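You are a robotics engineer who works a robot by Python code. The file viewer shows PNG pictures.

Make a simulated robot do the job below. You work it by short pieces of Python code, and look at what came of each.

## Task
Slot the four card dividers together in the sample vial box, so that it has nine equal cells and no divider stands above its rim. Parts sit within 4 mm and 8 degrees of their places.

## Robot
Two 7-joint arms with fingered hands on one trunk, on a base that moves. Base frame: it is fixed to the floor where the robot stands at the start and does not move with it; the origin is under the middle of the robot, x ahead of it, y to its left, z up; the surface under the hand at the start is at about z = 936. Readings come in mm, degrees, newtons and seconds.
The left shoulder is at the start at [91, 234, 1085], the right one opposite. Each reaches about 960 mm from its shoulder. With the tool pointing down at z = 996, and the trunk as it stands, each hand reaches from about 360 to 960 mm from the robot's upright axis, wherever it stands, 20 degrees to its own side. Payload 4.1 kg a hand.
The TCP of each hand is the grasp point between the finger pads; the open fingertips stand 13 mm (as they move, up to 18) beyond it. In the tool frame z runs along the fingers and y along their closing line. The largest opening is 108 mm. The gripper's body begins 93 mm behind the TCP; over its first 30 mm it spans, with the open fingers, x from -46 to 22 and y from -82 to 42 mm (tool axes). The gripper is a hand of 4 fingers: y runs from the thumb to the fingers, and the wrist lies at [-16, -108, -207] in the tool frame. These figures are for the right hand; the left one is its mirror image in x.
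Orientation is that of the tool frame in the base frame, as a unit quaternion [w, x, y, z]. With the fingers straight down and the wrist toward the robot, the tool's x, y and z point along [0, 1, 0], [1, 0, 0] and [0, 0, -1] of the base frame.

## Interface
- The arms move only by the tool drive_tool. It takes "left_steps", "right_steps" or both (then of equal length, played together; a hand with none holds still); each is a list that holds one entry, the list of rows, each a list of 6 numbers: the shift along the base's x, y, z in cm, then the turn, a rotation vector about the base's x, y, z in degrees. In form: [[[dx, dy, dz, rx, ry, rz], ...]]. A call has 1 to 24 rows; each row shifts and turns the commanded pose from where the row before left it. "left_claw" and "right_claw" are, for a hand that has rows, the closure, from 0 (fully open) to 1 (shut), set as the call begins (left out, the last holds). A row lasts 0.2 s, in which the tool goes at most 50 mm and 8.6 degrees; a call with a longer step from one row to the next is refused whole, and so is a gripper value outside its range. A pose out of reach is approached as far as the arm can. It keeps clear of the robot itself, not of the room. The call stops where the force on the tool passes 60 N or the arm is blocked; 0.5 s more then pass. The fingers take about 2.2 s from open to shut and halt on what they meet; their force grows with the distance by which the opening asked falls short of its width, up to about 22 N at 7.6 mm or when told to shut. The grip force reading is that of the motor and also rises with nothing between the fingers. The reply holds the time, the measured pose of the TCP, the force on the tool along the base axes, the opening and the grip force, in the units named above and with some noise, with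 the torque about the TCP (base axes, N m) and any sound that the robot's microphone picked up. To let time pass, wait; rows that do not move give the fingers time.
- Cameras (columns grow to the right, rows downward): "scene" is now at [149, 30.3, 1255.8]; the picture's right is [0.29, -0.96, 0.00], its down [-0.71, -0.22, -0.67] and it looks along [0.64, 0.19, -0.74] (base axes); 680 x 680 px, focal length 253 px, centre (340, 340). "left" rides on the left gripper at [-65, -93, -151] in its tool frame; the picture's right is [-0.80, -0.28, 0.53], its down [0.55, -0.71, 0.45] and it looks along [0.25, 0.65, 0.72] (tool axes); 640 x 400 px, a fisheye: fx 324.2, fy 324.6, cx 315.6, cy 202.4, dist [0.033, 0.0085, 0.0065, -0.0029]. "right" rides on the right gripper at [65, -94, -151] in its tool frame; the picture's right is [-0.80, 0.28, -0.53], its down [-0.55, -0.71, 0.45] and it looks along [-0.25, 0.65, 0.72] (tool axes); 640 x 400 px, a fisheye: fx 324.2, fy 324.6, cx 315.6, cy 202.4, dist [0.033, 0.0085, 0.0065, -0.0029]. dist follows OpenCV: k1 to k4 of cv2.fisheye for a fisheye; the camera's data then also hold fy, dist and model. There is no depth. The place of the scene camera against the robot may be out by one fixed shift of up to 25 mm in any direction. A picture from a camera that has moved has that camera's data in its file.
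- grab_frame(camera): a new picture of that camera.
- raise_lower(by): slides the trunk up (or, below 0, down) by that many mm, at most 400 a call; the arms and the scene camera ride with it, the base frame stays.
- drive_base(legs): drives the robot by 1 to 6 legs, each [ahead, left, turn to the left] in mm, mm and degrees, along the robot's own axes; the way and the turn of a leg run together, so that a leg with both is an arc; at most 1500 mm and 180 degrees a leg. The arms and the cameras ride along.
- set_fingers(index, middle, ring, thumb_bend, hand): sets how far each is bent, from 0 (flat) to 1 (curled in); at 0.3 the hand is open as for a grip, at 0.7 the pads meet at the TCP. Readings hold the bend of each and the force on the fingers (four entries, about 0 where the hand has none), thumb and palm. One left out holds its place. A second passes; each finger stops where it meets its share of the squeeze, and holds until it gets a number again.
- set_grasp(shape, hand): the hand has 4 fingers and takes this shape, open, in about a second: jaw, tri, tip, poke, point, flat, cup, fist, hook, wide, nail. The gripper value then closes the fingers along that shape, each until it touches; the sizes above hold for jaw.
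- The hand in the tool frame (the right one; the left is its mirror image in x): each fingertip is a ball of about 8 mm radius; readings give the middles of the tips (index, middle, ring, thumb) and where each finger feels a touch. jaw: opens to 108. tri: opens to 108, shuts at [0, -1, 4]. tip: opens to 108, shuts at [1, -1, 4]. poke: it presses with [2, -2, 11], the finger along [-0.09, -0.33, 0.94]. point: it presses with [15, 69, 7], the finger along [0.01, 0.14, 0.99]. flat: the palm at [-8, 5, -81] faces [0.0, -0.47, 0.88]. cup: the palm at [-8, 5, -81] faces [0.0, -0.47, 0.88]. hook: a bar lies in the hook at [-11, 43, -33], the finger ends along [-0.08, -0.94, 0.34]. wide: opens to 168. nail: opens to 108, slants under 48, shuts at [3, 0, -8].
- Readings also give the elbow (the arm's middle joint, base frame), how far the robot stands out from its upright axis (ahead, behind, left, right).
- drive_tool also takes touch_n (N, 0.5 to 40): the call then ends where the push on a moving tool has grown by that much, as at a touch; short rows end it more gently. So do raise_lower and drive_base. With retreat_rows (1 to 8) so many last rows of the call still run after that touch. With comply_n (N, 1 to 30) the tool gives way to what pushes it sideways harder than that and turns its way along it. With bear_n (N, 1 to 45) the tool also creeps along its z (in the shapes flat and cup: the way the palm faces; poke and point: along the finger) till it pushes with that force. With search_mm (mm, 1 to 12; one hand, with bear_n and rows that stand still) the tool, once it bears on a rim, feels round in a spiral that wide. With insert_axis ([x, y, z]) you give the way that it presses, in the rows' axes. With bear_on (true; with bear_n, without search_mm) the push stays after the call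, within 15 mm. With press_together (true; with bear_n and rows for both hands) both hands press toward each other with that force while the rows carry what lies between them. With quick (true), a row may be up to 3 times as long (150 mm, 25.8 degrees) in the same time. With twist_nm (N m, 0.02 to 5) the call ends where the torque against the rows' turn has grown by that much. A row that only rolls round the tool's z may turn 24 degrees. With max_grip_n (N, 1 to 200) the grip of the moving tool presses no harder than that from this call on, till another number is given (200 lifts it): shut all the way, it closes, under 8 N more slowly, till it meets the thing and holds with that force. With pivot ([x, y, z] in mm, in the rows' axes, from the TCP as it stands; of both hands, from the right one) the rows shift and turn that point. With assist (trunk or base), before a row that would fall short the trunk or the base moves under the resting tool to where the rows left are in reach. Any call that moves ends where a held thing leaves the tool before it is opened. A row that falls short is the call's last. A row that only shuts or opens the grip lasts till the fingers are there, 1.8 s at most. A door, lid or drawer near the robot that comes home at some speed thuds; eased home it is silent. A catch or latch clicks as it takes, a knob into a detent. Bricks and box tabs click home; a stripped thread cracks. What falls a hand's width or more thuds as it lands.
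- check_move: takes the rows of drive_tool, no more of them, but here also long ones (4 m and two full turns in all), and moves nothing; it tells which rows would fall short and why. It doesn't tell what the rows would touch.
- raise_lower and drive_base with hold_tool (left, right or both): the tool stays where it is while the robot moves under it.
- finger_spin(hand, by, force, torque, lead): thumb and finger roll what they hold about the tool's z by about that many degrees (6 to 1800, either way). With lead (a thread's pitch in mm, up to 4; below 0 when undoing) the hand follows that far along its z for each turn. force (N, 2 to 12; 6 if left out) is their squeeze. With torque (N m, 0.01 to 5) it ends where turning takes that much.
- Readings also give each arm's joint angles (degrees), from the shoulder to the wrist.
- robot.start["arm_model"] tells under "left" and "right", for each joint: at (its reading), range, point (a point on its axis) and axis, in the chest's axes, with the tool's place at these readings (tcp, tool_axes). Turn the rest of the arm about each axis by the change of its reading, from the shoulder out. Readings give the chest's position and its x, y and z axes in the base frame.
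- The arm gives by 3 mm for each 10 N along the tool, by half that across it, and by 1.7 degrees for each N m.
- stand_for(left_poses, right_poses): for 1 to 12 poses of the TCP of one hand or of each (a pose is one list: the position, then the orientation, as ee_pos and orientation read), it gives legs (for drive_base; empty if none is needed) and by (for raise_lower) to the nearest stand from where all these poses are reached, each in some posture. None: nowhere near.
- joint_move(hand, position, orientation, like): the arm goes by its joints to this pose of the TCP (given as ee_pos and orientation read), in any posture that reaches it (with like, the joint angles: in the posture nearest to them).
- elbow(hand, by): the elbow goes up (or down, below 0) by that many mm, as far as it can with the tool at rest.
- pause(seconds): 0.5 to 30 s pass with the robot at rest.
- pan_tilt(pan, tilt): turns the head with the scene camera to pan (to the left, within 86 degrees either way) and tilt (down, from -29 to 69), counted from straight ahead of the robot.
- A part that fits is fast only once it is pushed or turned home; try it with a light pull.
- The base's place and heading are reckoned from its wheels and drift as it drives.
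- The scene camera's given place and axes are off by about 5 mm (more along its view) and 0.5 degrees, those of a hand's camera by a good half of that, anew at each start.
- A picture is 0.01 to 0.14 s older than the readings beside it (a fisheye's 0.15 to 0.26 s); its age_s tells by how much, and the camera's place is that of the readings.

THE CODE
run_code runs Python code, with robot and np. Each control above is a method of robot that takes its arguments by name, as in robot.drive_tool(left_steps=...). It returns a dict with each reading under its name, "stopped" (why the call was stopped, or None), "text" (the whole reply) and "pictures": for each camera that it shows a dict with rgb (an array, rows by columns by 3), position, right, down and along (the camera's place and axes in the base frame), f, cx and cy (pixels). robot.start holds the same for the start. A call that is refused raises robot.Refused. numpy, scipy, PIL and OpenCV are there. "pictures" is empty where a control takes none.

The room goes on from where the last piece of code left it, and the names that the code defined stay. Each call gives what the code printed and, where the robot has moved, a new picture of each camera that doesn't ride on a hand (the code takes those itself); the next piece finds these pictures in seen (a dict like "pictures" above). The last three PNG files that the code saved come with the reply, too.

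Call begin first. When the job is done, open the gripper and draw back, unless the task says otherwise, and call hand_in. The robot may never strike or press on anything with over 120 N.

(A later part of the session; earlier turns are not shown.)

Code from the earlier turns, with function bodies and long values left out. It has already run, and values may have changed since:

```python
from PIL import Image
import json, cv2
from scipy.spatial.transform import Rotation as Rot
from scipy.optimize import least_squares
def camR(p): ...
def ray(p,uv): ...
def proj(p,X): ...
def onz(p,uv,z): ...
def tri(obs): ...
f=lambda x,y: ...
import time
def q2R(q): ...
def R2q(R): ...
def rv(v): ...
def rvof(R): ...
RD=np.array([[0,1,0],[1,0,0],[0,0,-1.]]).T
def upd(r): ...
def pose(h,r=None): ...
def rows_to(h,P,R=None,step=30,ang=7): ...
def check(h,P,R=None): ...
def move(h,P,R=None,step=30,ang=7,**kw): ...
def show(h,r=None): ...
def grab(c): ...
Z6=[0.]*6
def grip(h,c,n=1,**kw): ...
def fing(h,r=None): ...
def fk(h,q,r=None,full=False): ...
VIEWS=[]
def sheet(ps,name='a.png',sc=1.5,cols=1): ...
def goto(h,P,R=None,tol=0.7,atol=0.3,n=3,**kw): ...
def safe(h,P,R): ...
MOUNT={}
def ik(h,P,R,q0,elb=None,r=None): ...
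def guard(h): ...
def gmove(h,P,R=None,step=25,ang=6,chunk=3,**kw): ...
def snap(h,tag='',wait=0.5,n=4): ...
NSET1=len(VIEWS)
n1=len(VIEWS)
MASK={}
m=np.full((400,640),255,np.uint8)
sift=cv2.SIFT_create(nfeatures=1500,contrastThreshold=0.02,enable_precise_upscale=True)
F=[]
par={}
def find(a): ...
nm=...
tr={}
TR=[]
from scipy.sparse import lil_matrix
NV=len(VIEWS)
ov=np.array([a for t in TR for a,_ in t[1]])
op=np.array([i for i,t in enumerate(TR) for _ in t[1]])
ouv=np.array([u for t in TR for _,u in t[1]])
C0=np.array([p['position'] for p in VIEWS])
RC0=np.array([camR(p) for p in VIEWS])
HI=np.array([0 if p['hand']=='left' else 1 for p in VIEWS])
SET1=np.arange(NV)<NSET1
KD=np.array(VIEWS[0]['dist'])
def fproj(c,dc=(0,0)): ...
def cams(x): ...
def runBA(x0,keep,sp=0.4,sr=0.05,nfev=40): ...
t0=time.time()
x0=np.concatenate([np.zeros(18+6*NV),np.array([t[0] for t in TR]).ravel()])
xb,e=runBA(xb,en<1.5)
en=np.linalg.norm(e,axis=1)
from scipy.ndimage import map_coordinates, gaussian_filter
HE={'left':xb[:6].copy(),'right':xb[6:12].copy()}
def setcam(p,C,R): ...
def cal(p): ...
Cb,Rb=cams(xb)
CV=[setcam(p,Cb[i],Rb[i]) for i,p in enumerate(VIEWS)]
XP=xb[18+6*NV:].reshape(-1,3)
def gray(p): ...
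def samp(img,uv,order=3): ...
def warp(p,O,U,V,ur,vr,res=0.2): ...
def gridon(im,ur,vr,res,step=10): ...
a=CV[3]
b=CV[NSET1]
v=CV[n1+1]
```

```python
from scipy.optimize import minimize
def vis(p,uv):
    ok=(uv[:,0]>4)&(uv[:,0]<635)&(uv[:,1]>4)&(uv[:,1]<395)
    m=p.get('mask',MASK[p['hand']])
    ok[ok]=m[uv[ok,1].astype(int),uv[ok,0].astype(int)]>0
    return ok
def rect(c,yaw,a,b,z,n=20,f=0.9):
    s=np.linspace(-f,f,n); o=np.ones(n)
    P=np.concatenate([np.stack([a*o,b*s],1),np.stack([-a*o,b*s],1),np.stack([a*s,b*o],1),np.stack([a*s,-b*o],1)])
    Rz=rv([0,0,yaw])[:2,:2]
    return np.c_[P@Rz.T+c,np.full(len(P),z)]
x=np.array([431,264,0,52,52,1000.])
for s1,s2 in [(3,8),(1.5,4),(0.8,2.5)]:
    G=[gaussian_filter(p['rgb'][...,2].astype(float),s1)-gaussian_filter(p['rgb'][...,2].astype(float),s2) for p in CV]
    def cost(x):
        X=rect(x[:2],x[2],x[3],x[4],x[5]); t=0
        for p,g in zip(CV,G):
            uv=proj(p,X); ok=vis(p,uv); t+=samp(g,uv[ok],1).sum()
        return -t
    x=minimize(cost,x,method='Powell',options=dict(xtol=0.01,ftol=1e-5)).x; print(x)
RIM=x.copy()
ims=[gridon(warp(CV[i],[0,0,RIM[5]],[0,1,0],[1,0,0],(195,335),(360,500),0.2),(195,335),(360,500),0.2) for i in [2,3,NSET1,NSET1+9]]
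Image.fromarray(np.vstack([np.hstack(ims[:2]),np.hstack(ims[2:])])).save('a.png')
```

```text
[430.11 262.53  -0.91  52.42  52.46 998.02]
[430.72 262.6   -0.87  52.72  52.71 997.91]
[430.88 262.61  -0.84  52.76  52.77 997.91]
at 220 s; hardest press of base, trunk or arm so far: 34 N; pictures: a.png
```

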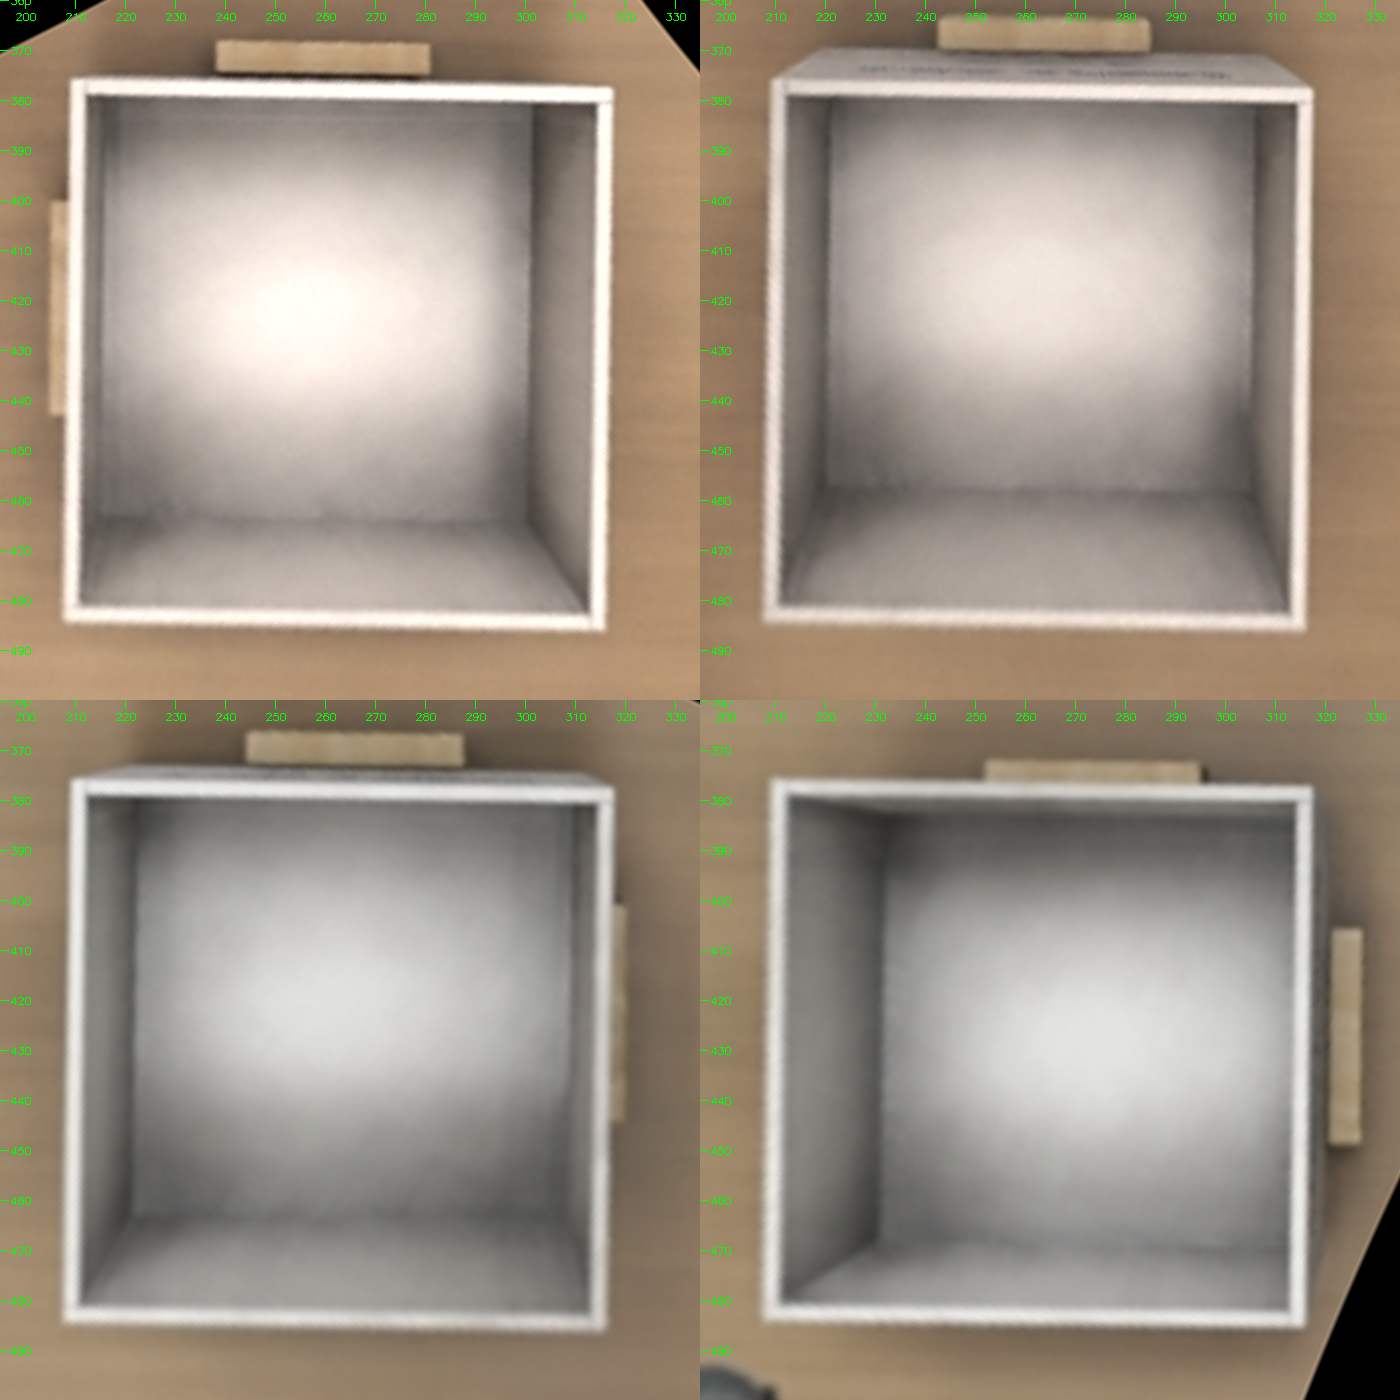

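```python
BC=RIM[:2].copy(); BY=RIM[2]; ZR=RIM[5]
RB=rv([0,0,BY])
print([(i,np.round(p['position']).tolist()) for i,p in enumerate(CV)])
ims=[gridon(warp(CV[i],[0,0,988],[0,1,0],[1,0,0],(15,145),(360,570),0.3),(15,145),(360,570),0.3) for i in [0,n1+3,NSET1+6]]
ims2=[gridon(warp(CV[i],[0,0,988],[0,1,0],[1,0,0],(15,145),(360,570),0.3),(15,145),(360,570),0.3) for i in [n1+1,7,NSET1+7]]
Image.fromarray(np.vstack([np.hstack(ims),np.hstack(ims2)])).save('a.png')
```

```text
[(0, [374.0, 86.0, 1249.0]), (1, [323.0, 82.0, 1219.0]), (2, [372.0, 236.0, 1228.0]), (3, [342.0, 265.0, 1219.0]), (4, [356.0, 246.0, 1249.0]), (5, [322.0, 139.0, 1228.0]), (6, [431.0, 185.0, 1272.0]), (7, [405.0, 86.0, 1252.0]), (8, [385.0, 69.0, 1254.0]), (9, [341.0, 177.0, 1255.0]), (10, [408.0, 228.0, 1249.0]), (11, [349.0, 123.0, 1229.0]), (12, [257.0, 246.0, 1176.0]), (13, [361.0, 301.0, 1252.0]), (14, [351.0, 278.0, 1255.0]), (15, [320.0, 370.0, 1242.0]), (16, [429.0, 301.0, 1290.0]), (17, [352.0, 360.0, 1276.0]), (18, [360.0, 282.0, 1255.0]), (19, [322.0, 280.0, 1226.0]), (20, [386.0, 340.0, 1291.0]), (21, [389.0, 238.0, 1255.0]), (22, [278.0, 258.0, 1196.0]), (23, [322.0, 131.0, 1224.0]), (24, [351.0, 71.0, 1224.0]), (25, [349.0, 212.0, 1233.0]), (26, [360.0, 321.0, 1242.0]), (27, [400.0, 338.0, 1243.0]), (28, [350.0, 357.0, 1244.0]), (29, [324.0, 86.0, 1220.0]), (30, [239.0, 95.0, 1157.0]), (31, [389.0, 88.0, 1254.0]), (32, [367.0, 154.0, 1208.0]), (33, [333.0, 155.0, 1241.0]), (34, [334.0, 255.0, 1218.0]), (35, [325.0, 217.0, 1230.0]), (36, [280.0, 267.0, 1189.0])]
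at 220 s; hardest press of base, trunk or arm so far: 34 N; pictures: a.png
```

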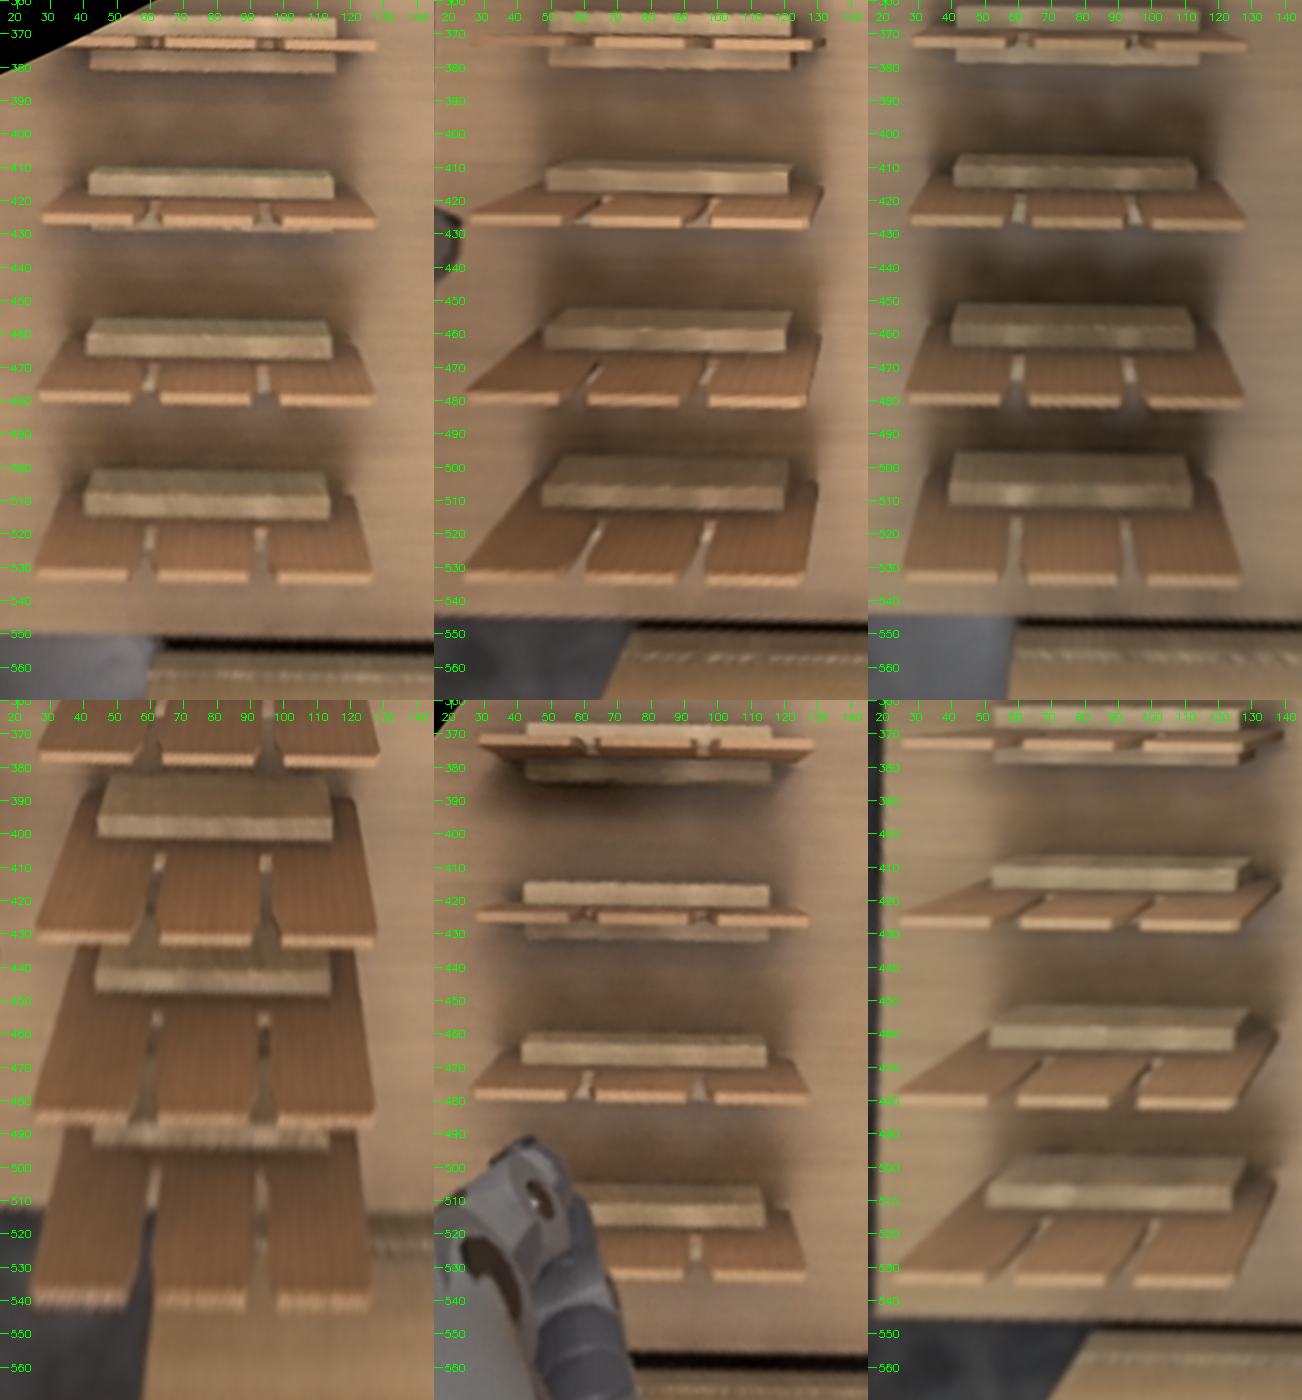

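```python
G=[gaussian_filter(p['rgb'][...,0].astype(float),0.8)-gaussian_filter(p['rgb'][...,0].astype(float),2.5) for p in CV]
ss=np.concatenate([np.linspace(-47,-24,10),np.linspace(-10,10,10),np.linspace(24,47,10)])
RACK=[]
for x0_ in [372.6,425,478,530]:
    def cost(x):
        X=np.stack([x[0]-np.sin(np.radians(x[1]))*ss,77.5+ss,np.full(len(ss),x[2])],1); t=0
        for p,g in zip(CV,G):
            uv=proj(p,X); ok=vis(p,uv); t+=samp(g,uv[ok],1).sum()
        return -t
    x=minimize(cost,[x0_,-0.8,994],method='Nelder-Mead',options=dict(initial_simplex=np.array([x0_,-0.8,994])+np.vstack([np.zeros(3),np.diag([0.7,0.5,1.5])]))).x; print(x); RACK.append(x)
U=RB[:,1]
ims=[]
for i,k in [(30,0),(30,1),(1,2),(24,2)]:
    O=np.array([RACK[k][0]-1.5,77.5,1000])
    ims.append(gridon(warp(CV[i],O,U,[0,0,-1],(-60,60),(0,58),0.17),(-60,60),(0,58),0.17,5))
for i,k in [(32,0),(0,1)]:
    O=np.array([RACK[k][0],77.5,RACK[k][2]])
    ims.append(gridon(warp(CV[i],O,U,RB[:,0],(-60,60),(-29,29),0.17),(-60,60),(-29,29),0.17,5)[:ims[0].shape[0]])
Image.fromarray(np.vstack([np.hstack(ims[:2]),np.hstack(ims[2:4]),np.hstack(ims[4:])])).save('a.png')
```

```text
[372.97  -0.9  993.4 ]
[425.02  -0.93 993.72]
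[476.94  -0.92 994.13]
[528.77  -0.86 994.49]
at 220 s; hardest press of base, trunk or arm so far: 34 N; pictures: a.png
```

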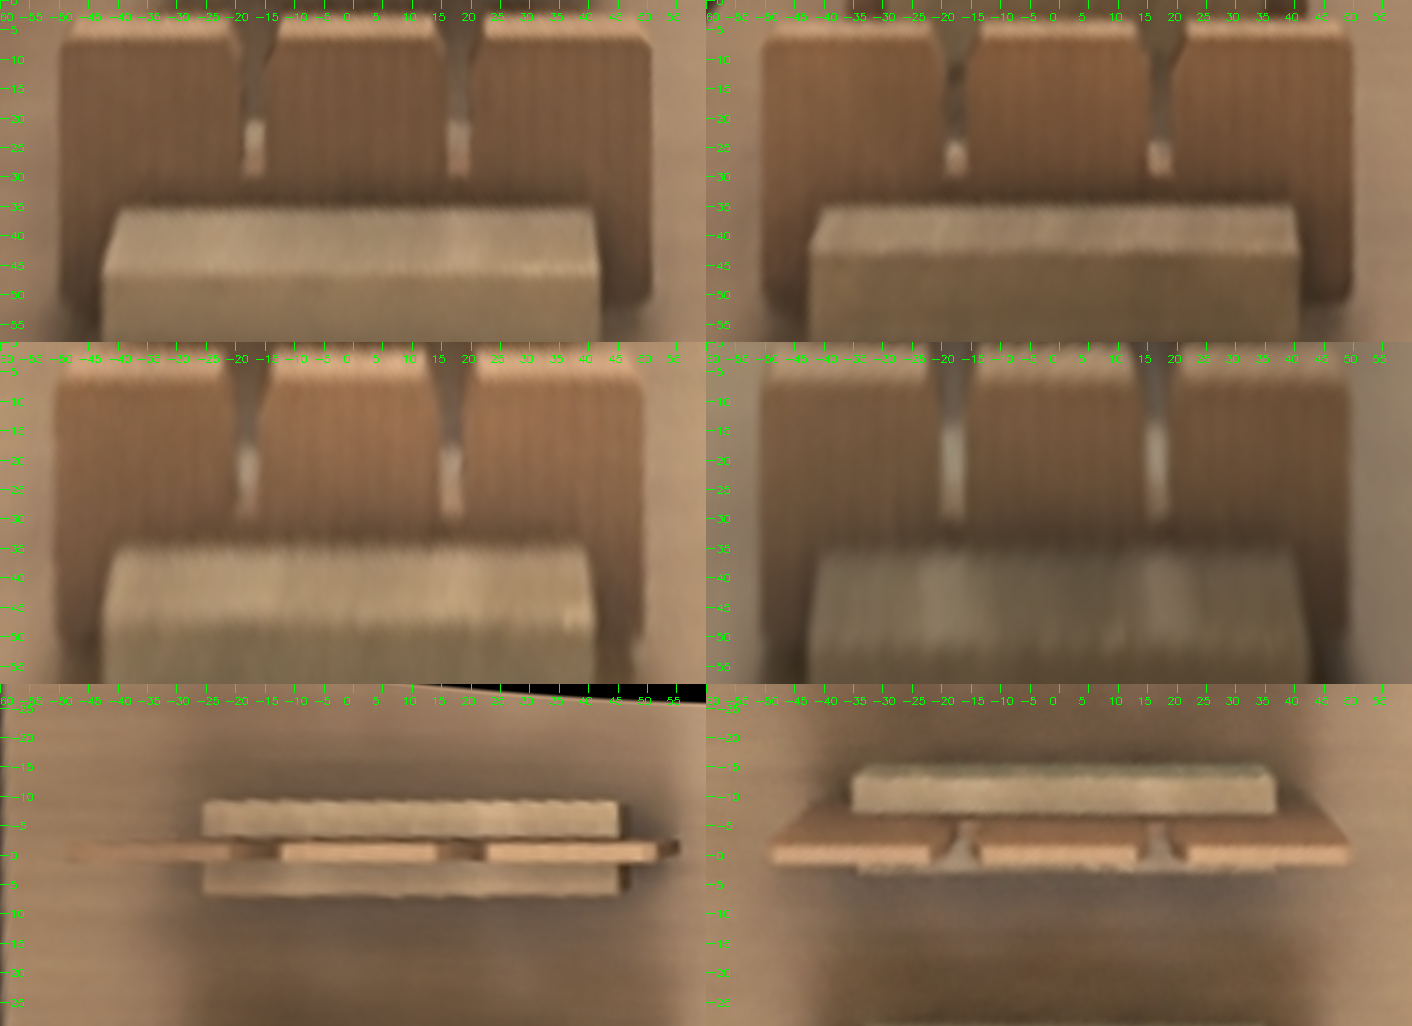

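```python
def snap(h,tag='',n=4,wait=0.5):
    hs=[h] if isinstance(h,str) else list(h)
    rs=[];pp={k:[] for k in hs}
    for i in range(n):
        rs.append(upd(robot.pause(seconds=wait)))
        for k in hs: pp[k].append(grab(k))
    avg={}
    for hh in ['left','right']:
        Ps=[pose(hh,r) for r in rs]
        avg[hh+'_pose']=(np.mean([a for a,_ in Ps],0),Rot.from_matrix([b for _,b in Ps]).mean().as_matrix())
        avg[hh+'_tips']=np.mean([r[hh+'_fingertips'] for r in rs],0)
        avg[hh+'_F']=np.mean([r[hh+'_mean force'] for r in rs if hh+'_mean force' in r] or [np.zeros(3)],0)
    out=[]
    for k in hs:
        ps=pp[k]; p=dict(ps[-1]); p['hand']=k; p['tag']=tag
        p['rgb']=np.mean([q['rgb'].astype(float) for q in ps[1:] or ps],0).round().astype(np.uint8)
        p['possd']=np.std([q['position'] for q in ps],0)
        for kk in ['position','right','down','along']: p[kk]=np.mean([q[kk] for q in ps],0)
        p.update(avg); p['clock']=rs[-1]['clock']; p['id']=len(VIEWS)
        VIEWS.append(p); out.append(cal(p))
    return out[0] if isinstance(h,str) else out
RG=RB@RD
gmove('right',[380,90,1060],RG)
grip('right',0.78); fing('right')
gmove('right',[373.5,77,1025],RG); show('right')
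p=snap('right',n=8); print(p['possd'],p['right_pose'][0],rvof(p['right_pose'][1]@RG.T),p['right_tips'])
sheet([p],'a.png',2)
```

```text
right tip w 24.6 gf 0.0 bend [0.61, 0.93, 0.95, 0.61] tips [[0.9, 19.6, 4.5], [-8.5, -4.0, -51.8], [-27.3, -7.2, -60.3], [-0.9, -19.9, 2.8]] ff [0.0, 0.0, 0.0, 0.0, 0.0, 0.0]
right t 226.4 pos [ 372.1   77.1 1023.6] rot vs down [-0.08  0.08 -0.81] F [0.7, -0.1, 0.2] w 24.6 gf 0.1 J [98.9, 48.4, -98.6, 121.1, -124.9, 70.7, -74.8]
[0.   0.05 0.03] [ 372.4    77.   1023.79] [-0.08  0.08  0.03] [[  0.9  19.6   4.5]
 [ -8.5  -4.  -51.8]
 [-27.3  -7.2 -60.3]
 [ -0.9 -19.9   2.8]]
at 230 s; hardest press of base, trunk or arm so far: 34 N; pictures: scene, a.png
```

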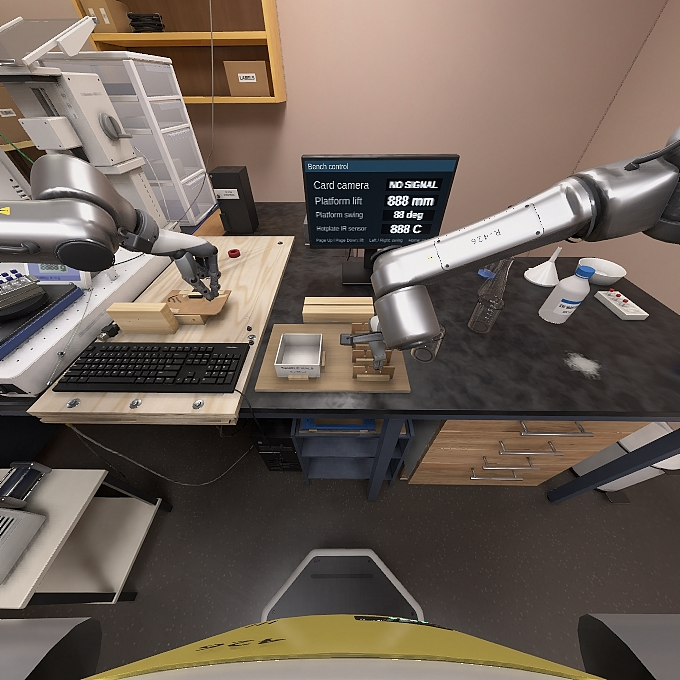

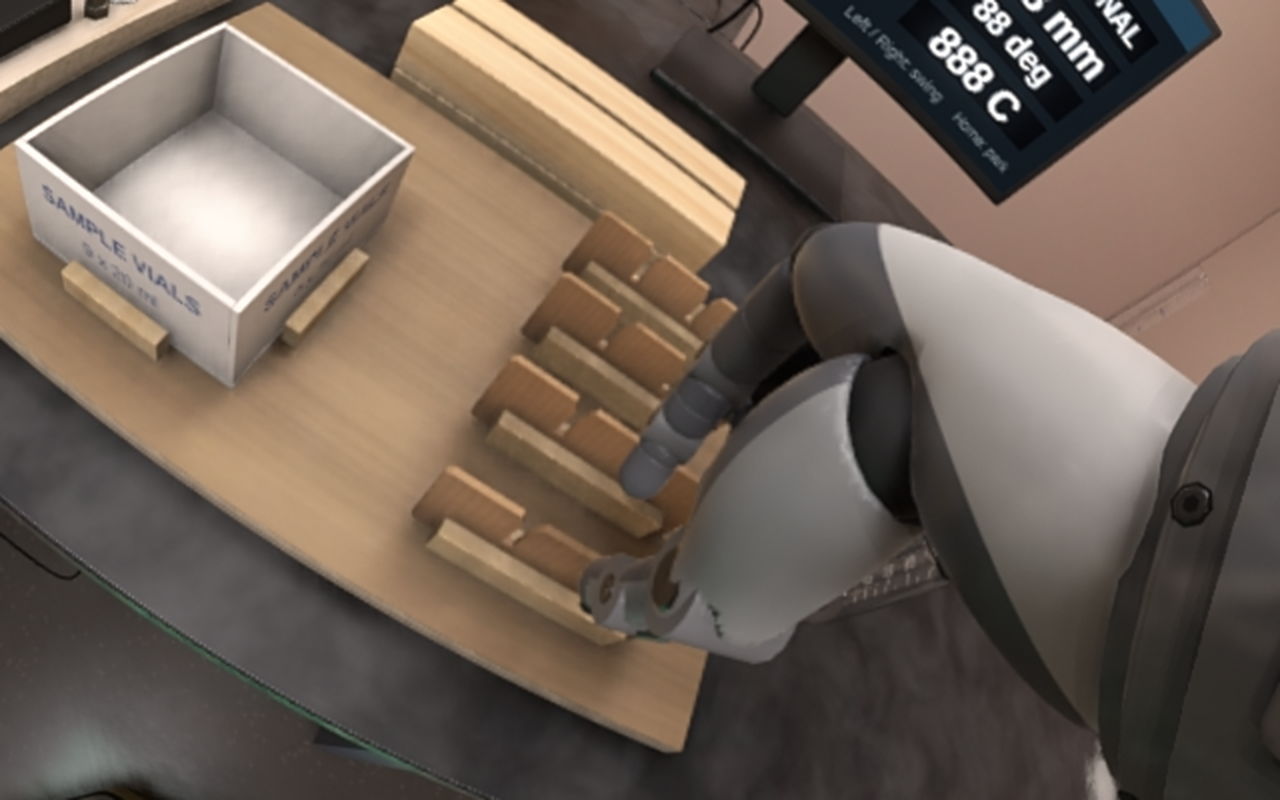

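```python
for h in ['left','right']:
    ts=[];Rs=[]
    for p in VIEWS:
        if p['hand']!=h: continue
        P,R=p[h+'_pose']; ts.append(R.T@(p['position']-P)); Rs.append(R.T@camR(p))
    Rm=Rot.from_matrix(Rs).mean().as_matrix(); t=np.mean(ts,0)
    MOUNT[h]=(t+Rm@HE[h][:3],Rm@rv(HE[h][3:])); print(h,t,MOUNT[h][0])
def tcp_of(p):
    t,Rm=MOUNT[p['hand']]; R=camR(p)@Rm.T; return p['position']-R@t,R
# map descriptors
MD=[];MI=[]
for k in range(len(ov)):
    if en[k]<0.8:
        f=F[ov[k]]; j=np.argmin(np.linalg.norm(f[0]-ouv[k],axis=1)); MD.append(f[1][j]); MI.append(op[k])
MD=np.array(MD); MI=np.array(MI)
cnt=np.bincount(MI,minlength=len(XP))
inrack=(XP[:,0]>360)&(XP[:,0]<545)&(XP[:,1]>20)&(XP[:,1]<135)
okm=(cnt[MI]>=3)&~inrack[MI]; MD=MD[okm]; MI=MI[okm]
def rim_obs(p):
    g=gaussian_filter(p['rgb'][...,2].astype(float),0.7)
    X=rect(BC,BY,RIM[3],RIM[4],ZR,n=25,f=0.92); T=np.concatenate([np.tile(RB[:,1],(50,1)),np.tile(RB[:,0],(50,1))])
    uv=proj(p,X); t=proj(p,X+T)-uv; t/=np.linalg.norm(t,axis=1)[:,None]; nn=np.stack([-t[:,1],t[:,0]],1)
    N=np.cross(T,[0,0,1.]); hw=np.abs(((proj(p,X+1.5*N)-uv)*nn).sum(1))
    s=np.arange(-3,3.01,0.1); out=[]
    for i in np.where(vis(p,uv))[0]:
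        f=lambda o:samp(g,uv[i]+(s+o)[:,None]*nn[i],1)
        a=f(-hw[i]+0.7)-f(-hw[i]-0.7); b=f(hw[i]-0.7)-f(hw[i]+0.7)
        j=np.argmax(a+b)
        if 0<j<len(s)-1 and min(a[j],b[j])>10: out.append((X[i],uv[i]+s[j]*nn[i],nn[i]))
    return out
def refine(p,verbose=True):
    h=p['hand']; t,Rm=MOUNT[h]; P,R=p[h+'_pose']
    C0_=(p['position']+P+R@t)/2; R0_=camR(p)
    k,d=sift.detectAndCompute(cv2.cvtColor(p['rgb'],cv2.COLOR_RGB2GRAY),MASK[h])
    uv=np.array([x.pt for x in k]); d=np.sqrt(d/d.sum(1,keepdims=True)).astype(np.float32)
    D=2-2*d@MD.T; j=D.argmin(1); X=XP[MI[j]]
    ok=(np.linalg.norm(proj(p,X)-uv,axis=1)<3)&(D.min(1)<0.25); X=X[ok]; uv=uv[ok]
    q=setcam(p,C0_,R0_)
    for it in range(2):
        ro=rim_obs(q)
        def res(x):
            q=setcam(p,C0_+x[:3],rv(x[3:])@R0_)
            e=[(proj(q,X)-uv).ravel()/0.4 if len(X) else []]
            if ro: e.append(((proj(q,np.array([o[0] for o in ro]))-np.array([o[1] for o in ro]))*np.array([o[2] for o in ro])).sum(1)/0.3)
            e=np.concatenate(e); e=np.sign(e)*np.sqrt(2*np.log1p(e*e/2))
            return np.concatenate([e,x/np.array([0.45]*3+[0.06]*3)])
        s=least_squares(res,np.zeros(6),diff_step=None,x_scale=[1,1,1,.1,.1,.1]); q=setcam(p,C0_+s.x[:3],rv(s.x[3:])@R0_)
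    if verbose: print('refine',h,len(X),len(ro),s.x,'rms',round(float(np.sqrt(np.mean(s.fun**2))),2))
    return q
def look(h,n=2,verbose=True):
    o=snap(h,n=n)
    return refine(o,verbose) if isinstance(h,str) else [refine(a,verbose) for a in o]
q=refine(p); print(tcp_of(q)[0],rvof(tcp_of(q)[1]@RG.T))
for i in [29,31,34,19,27]:
    q2=refine(cal(VIEWS[i])); print('   vs BA',q2['position']-CV[i]['position'],rvof(camR(q2)@camR(CV[i]).T), 'tcp-reading',tcp_of(q2)[0]-VIEWS[i][VIEWS[i]['hand']+'_pose'][0])
```

```text
left [ -64.78  -93.57 -150.51] [ -69.07  -98.86 -153.92]
right [  65.64  -94.14 -151.31] [  64.76  -96.81 -149.  ]
refine right 91 100 [-1.09  0.34 -0.71  0.03  0.04 -0.17] rms 0.68
[ 372.54   77.66 1024.32] [-0.17  0.13  0.05]
refine right 147 57 [ 0.29  0.6  -0.31  0.01 -0.01  0.01] rms 0.6
   vs BA [-0.01 -0.01  0.2 ] [-0.01  0.02  0.  ] tcp-reading [ 1.08  1.05 -0.76]
refine right 196 99 [-0.23 -0.78 -0.02  0.01  0.04 -0.01] rms 0.59
   vs BA [-0.03 -0.22  0.19] [0.01 0.02 0.02] tcp-reading [-0.2  -0.45 -0.7 ]
refine right 258 100 [-0.35  0.2  -0.53 -0.03  0.08  0.02] rms 0.51
   vs BA [-0.11  0.12 -0.24] [-0.01 -0.02 -0.01] tcp-reading [ 0.64 -0.11  0.55]
refine left 189 88 [-0.09  0.52 -0.26 -0.02  0.06 -0.01] rms 0.56
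   vs BA [0.09 0.16 0.09] [-0.    0.01 -0.02] tcp-reading [-0.49  1.1  -0.48]
refine left 33 100 [ 0.28 -0.67  0.63  0.02 -0.02 -0.01] rms 0.54
   vs BA [0.56 0.26 0.63] [ 0.01  0.06 -0.06] tcp-reading [-0.56 -1.41  0.37]
at 230 s; hardest press of base, trunk or arm so far: 34 N; pictures: none, as the robot has not moved
```

```python
def rel(h,d=(0,0,0),w=(0,0,0),step=10,ang=3,extra=0,**kw):
    d=np.array(d,float); w=np.array(w,float)
    n=int(max(1,np.ceil(np.linalg.norm(d)/step),np.ceil(np.linalg.norm(w)/ang)))
    rows=[[float(x) for x in list(d/n/10)+list(w/n)]]*n+[Z6]*extra
    return upd(robot.drive_tool(**{h+'_steps':[rows]},**kw))
P,R=tcp_of(q)
r=rel('right',[374-P[0],76.9-P[1],-10]); show('right')
r=rel('right',[0,0,989-(P[2]-10)],step=5,touch_n=3); show('right')
q=look('right'); print(tcp_of(q)[0])
r=grip('right',0.88); fing('right')
q1=look('right')
r=grip('right',1.0,max_grip_n=6); fing('right'); show('right')
q2=look('right'); fing('right'); print(tcp_of(q2)[0], q2['right_F'])
def crop(p,c,s=80,sc=5):
    c=np.round(c).astype(int); im=cv2.copyMakeBorder(p['rgb'],s,s,s,s,cv2.BORDER_CONSTANT)
    return cv2.resize(im[c[1]:c[1]+2*s,c[0]:c[0]+2*s],None,fx=sc,fy=sc,interpolation=cv2.INTER_CUBIC)
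Image.fromarray(np.hstack([crop(a,(300,285),100,3.5) for a in [q1,q2]])).save('a.png')
```

```text
right t 231.4 pos [ 374.1   77.2 1015.4] rot vs down [-0.08  0.08 -0.81] F [-0.4, 0.1, 0.1] w 24.6 gf 0.1 J [97.9, 48.0, -99.0, 120.6, -126.1, 70.4, -74.6]
right t 233.1 pos [373.7  76.1 989.9] rot vs down [-0.08  0.08 -0.81] F [0.2, -1.2, -0.2] w 24.6 gf 0.0 J [95.3, 46.6, -100.0, 119.9, -129.5, 70.3, -73.0]
refine right 63 69 [ 0.61  0.1  -0.21  0.    0.03  0.03] rms 0.68
[374.2   75.8  990.14]
right tip w 12.6 gf 0.1 bend [0.67, 0.93, 0.96, 0.66] tips [[1.2, 12.0, 4.0], [-9.9, -4.1, -51.4], [-27.3, -7.8, -61.1], [0.7, -13.1, 3.1]] ff [0.0, 0.0, 0.0, 0.0, 0.1, 0.1]
refine right 69 70 [ 0.69  0.13 -0.33  0.    0.03  0.03] rms 0.73
right tip w 0.0 gf 5.8 bend [0.68, 0.94, 0.96, 0.7] tips [[1.9, 5.7, 4.9], [-9.8, -3.9, -52.2], [-26.9, -7.5, -60.9], [0.7, -8.9, 2.5]] ff [5.3, 0.0, 0.0, 0.0, 5.1, 0.0]
right t 237.7 pos [373.7  76.2 990.1] rot vs down [-0.08  0.08 -0.81] F [-0.2, -0.4, -0.7] w 0.0 gf 5.8 J [95.3, 46.6, -100.0, 119.9, -129.5, 70.3, -73.0]
refine right 72 68 [ 0.64  0.12 -0.35  0.01  0.03  0.03] rms 0.67
right tip w 0.0 gf 6.3 bend [0.7, 1.0, 1.0, 0.71] tips [[1.9, 5.6, 3.9], [-9.3, -2.6, -62.4], [-27.1, -5.5, -70.7], [0.6, -8.7, 3.1]] ff [6.1, 0.0, 0.0, 0.0, 6.1, 0.0]
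[374.26  75.81 990.  ] [ 0.14 -0.14 -0.06]
at 239 s; hardest press of base, trunk or arm so far: 34 N; pictures: scene, a.png
```

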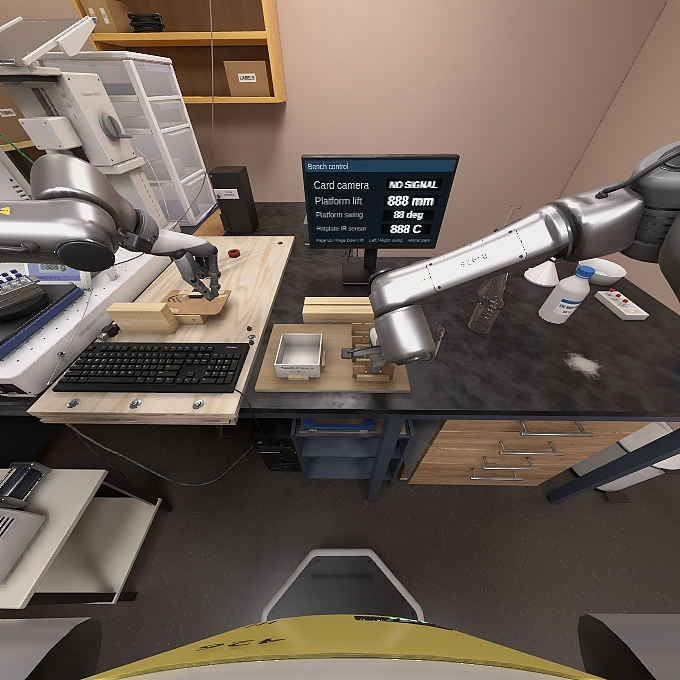

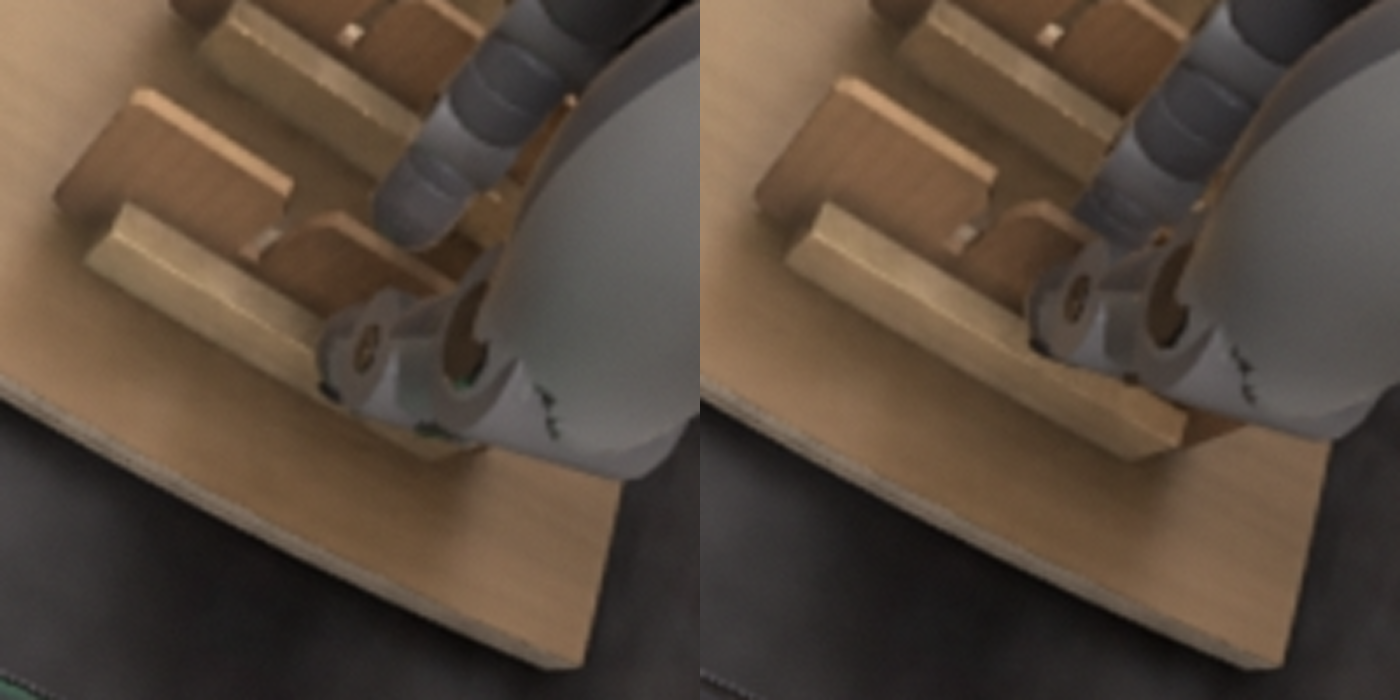

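```python
r=rel('right',[0,0,25],step=4); show('right'); fing('right')
r=rel('right',[0,0,60],step=10); show('right'); fing('right')
gmove('right',[400,150,1090],RG); show('right')
RLv=rv([0,0,-50])@RD
gmove('left',[470,340,1090],RLv); show('left')
a,b=look(['right','left'])
sheet([a,b],'a.png',2)
```

```text
right t 240.7 pos [ 375.1   76.6 1014.4] rot vs down [-0.16  0.   -0.81] F [-0.4, -0.3, -0.1] w 0.0 gf 6.2 J [97.6, 48.2, -98.8, 120.5, -126.2, 70.4, -74.9]
right tip w 0.0 gf 6.2 bend [0.7, 1.0, 1.0, 0.71] tips [[1.9, 5.6, 3.9], [-10.2, -1.6, -62.8], [-27.2, -5.4, -71.2], [0.6, -8.7, 3.1]] ff [6.1, 0.0, 0.1, 0.0, 6.0, 0.0]
right t 242.4 pos [ 376.6   75.7 1074.7] rot vs down [-0.08  0.08 -0.81] F [0.2, 0.0, -0.7] w 0.0 gf 5.8 J [103.9, 51.9, -96.8, 121.2, -117.8, 70.4, -79.5]
right tip w 0.0 gf 5.8 bend [0.7, 1.0, 1.0, 0.71] tips [[2.0, 5.8, 4.4], [-10.2, -1.6, -62.8], [-27.2, -5.4, -71.2], [0.6, -8.7, 3.1]] ff [6.1, 0.0, 0.0, 0.0, 6.1, 0.0]
right t 244.3 pos [ 397.8  151.4 1090.2] rot vs down [-0.08  0.08 -0.81] F [-1.1, -0.3, 0.0] w 0.0 gf 6.1 J [105.6, 41.4, -93.6, 110.7, -113.4, 72.7, -80.7]
left t 247.3 pos [ 470.   339.4 1089.2] rot vs down [  0.08   0.42 -49.65] F [-0.3, 0.2, 0.0] w 0.1 gf 5.5 J [91.3, 71.4, -95.8, 119.1, 81.7, -34.8, 22.6]
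refine right 195 100 [-0.65  0.36  0.38 -0.03 -0.09  0.01] rms 0.67
refine left 224 100 [ 0.25  0.27  1.16 -0.   -0.07  0.01] rms 0.66
at 248 s; hardest press of base, trunk or arm so far: 34 N; pictures: scene, a.png
```

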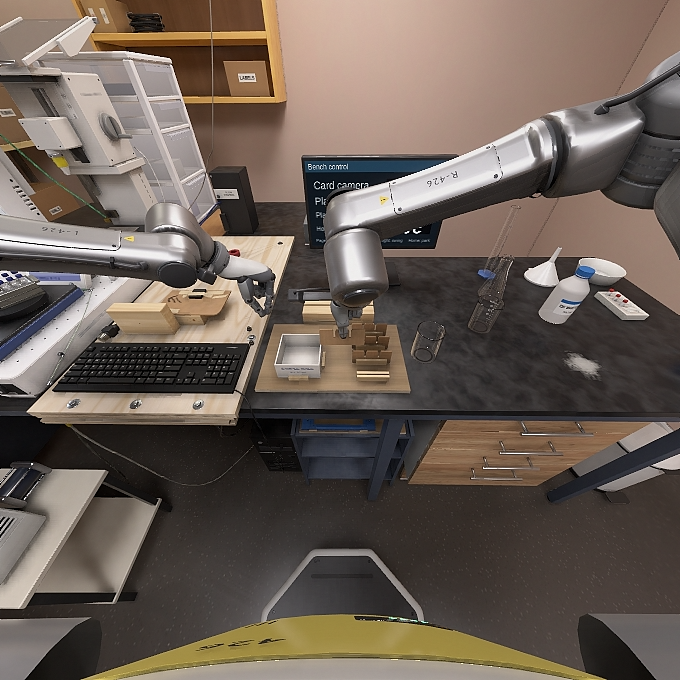

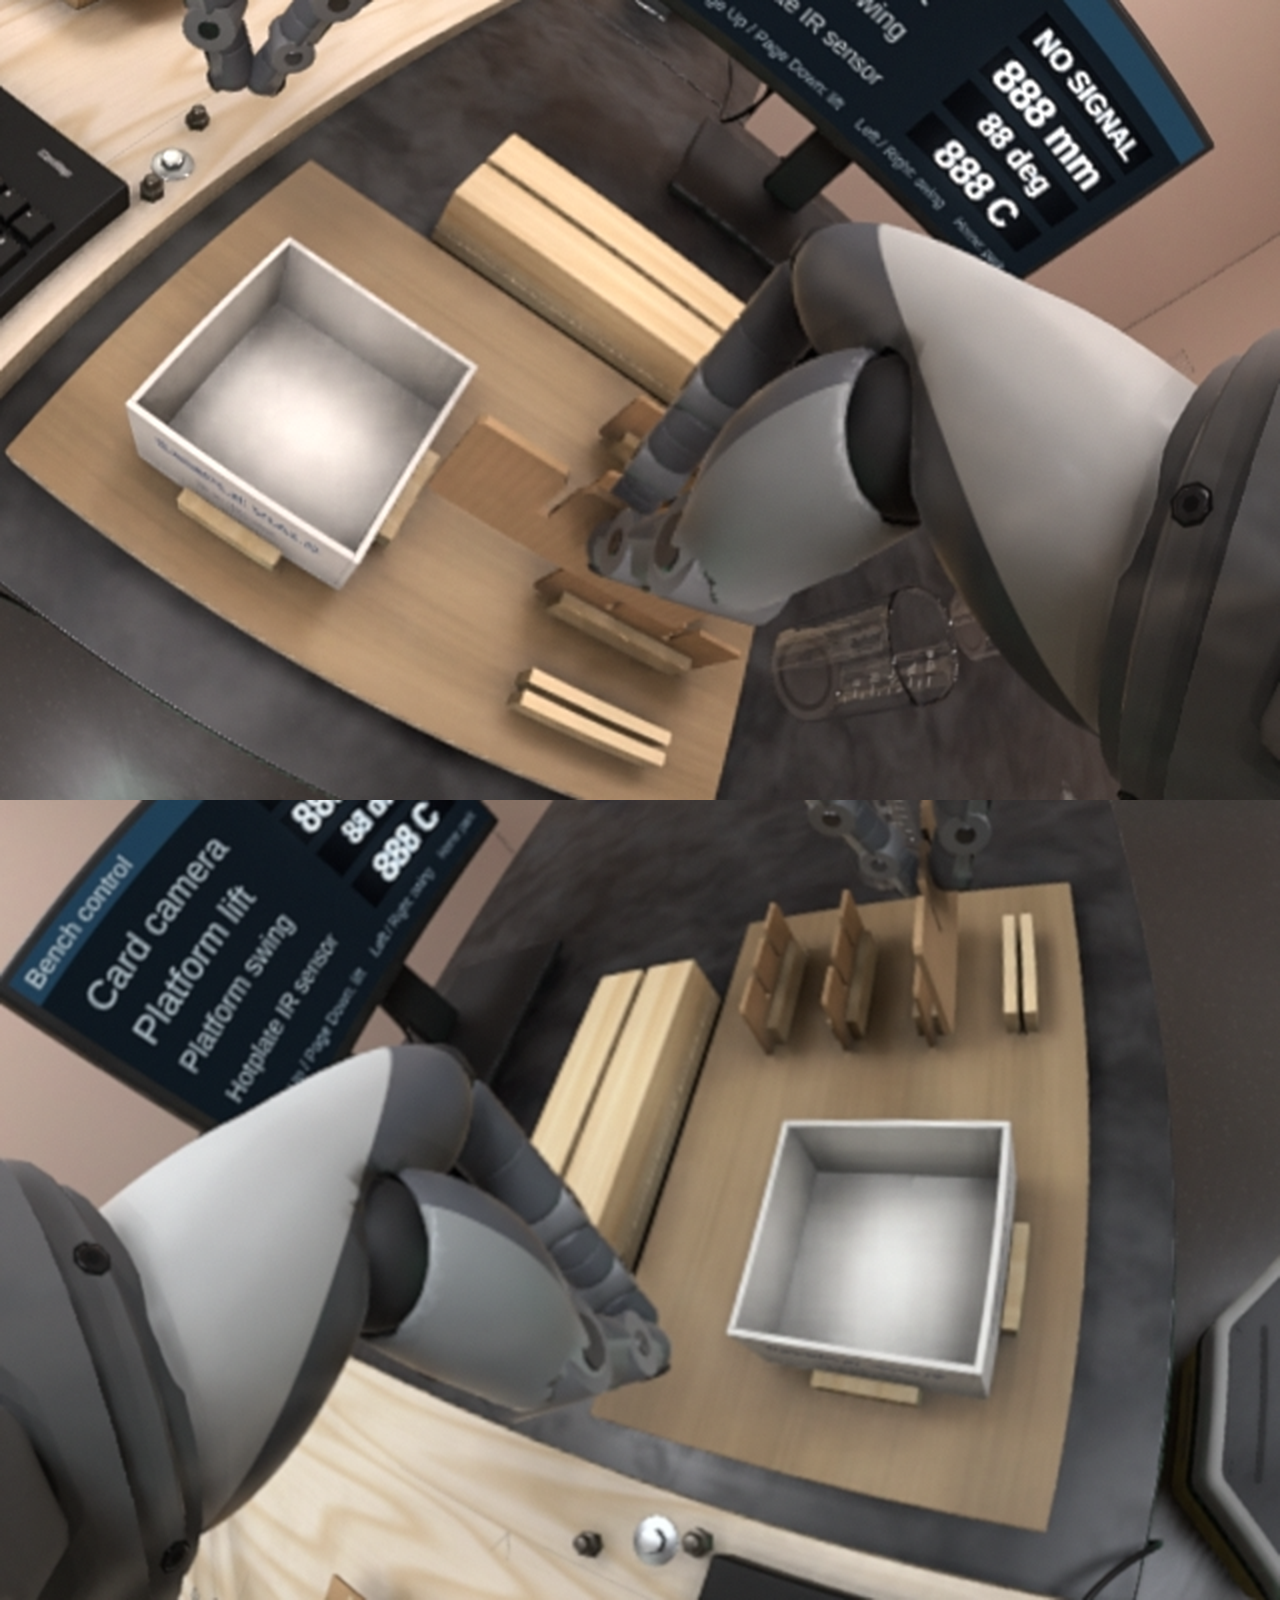

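```python
from matplotlib.path import Path as MPath
```

```text
Traceback (most recent call last):
  File "code25", line 2, in <module>
    from matplotlib.path import Path as MPath
ModuleNotFoundError: No module named 'matplotlib'
at 248 s; hardest press of base, trunk or arm so far: 34 N; pictures: none, as the robot has not moved
```

```python
gmove('left',[490,420,1090],rv([0,0,-55])@RD); show('left')
gmove('right',[414,262,1060],RG); show('right'); fing('right')
a,b=look(['right','left'])
sheet([a,b],'a.png',2)
```

```text
left t 250.1 pos [ 489.1  421.5 1090.5] rot vs down [ -0.17  -0.17 -55.45] F [0.4, 0.6, -0.8] w 0.1 gf 5.1 J [87.4, 76.4, -90.3, 109.8, 105.6, -38.0, -10.5]
right t 252.3 pos [ 415.5  261.3 1059.3] rot vs down [-0.16  0.16 -0.81] F [0.1, 0.2, -0.3] w 0.0 gf 6.2 J [105.0, 24.1, -93.0, 94.1, -113.1, 73.2, -80.3]
right tip w 0.0 gf 6.2 bend [0.7, 1.0, 1.0, 0.71] tips [[2.0, 5.8, 4.4], [-10.2, -1.6, -62.8], [-27.2, -5.4, -71.2], [0.6, -8.7, 3.1]] ff [6.0, 0.0, 0.0, 0.0, 6.0, 0.1]
refine right 250 76 [-0.33  0.18  0.19  0.04  0.06 -0.05] rms 0.78
refine left 166 84 [-0.56 -0.16 -0.03  0.06 -0.05 -0.04] rms 0.8
at 253 s; hardest press of base, trunk or arm so far: 34 N; pictures: scene, a.png
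```

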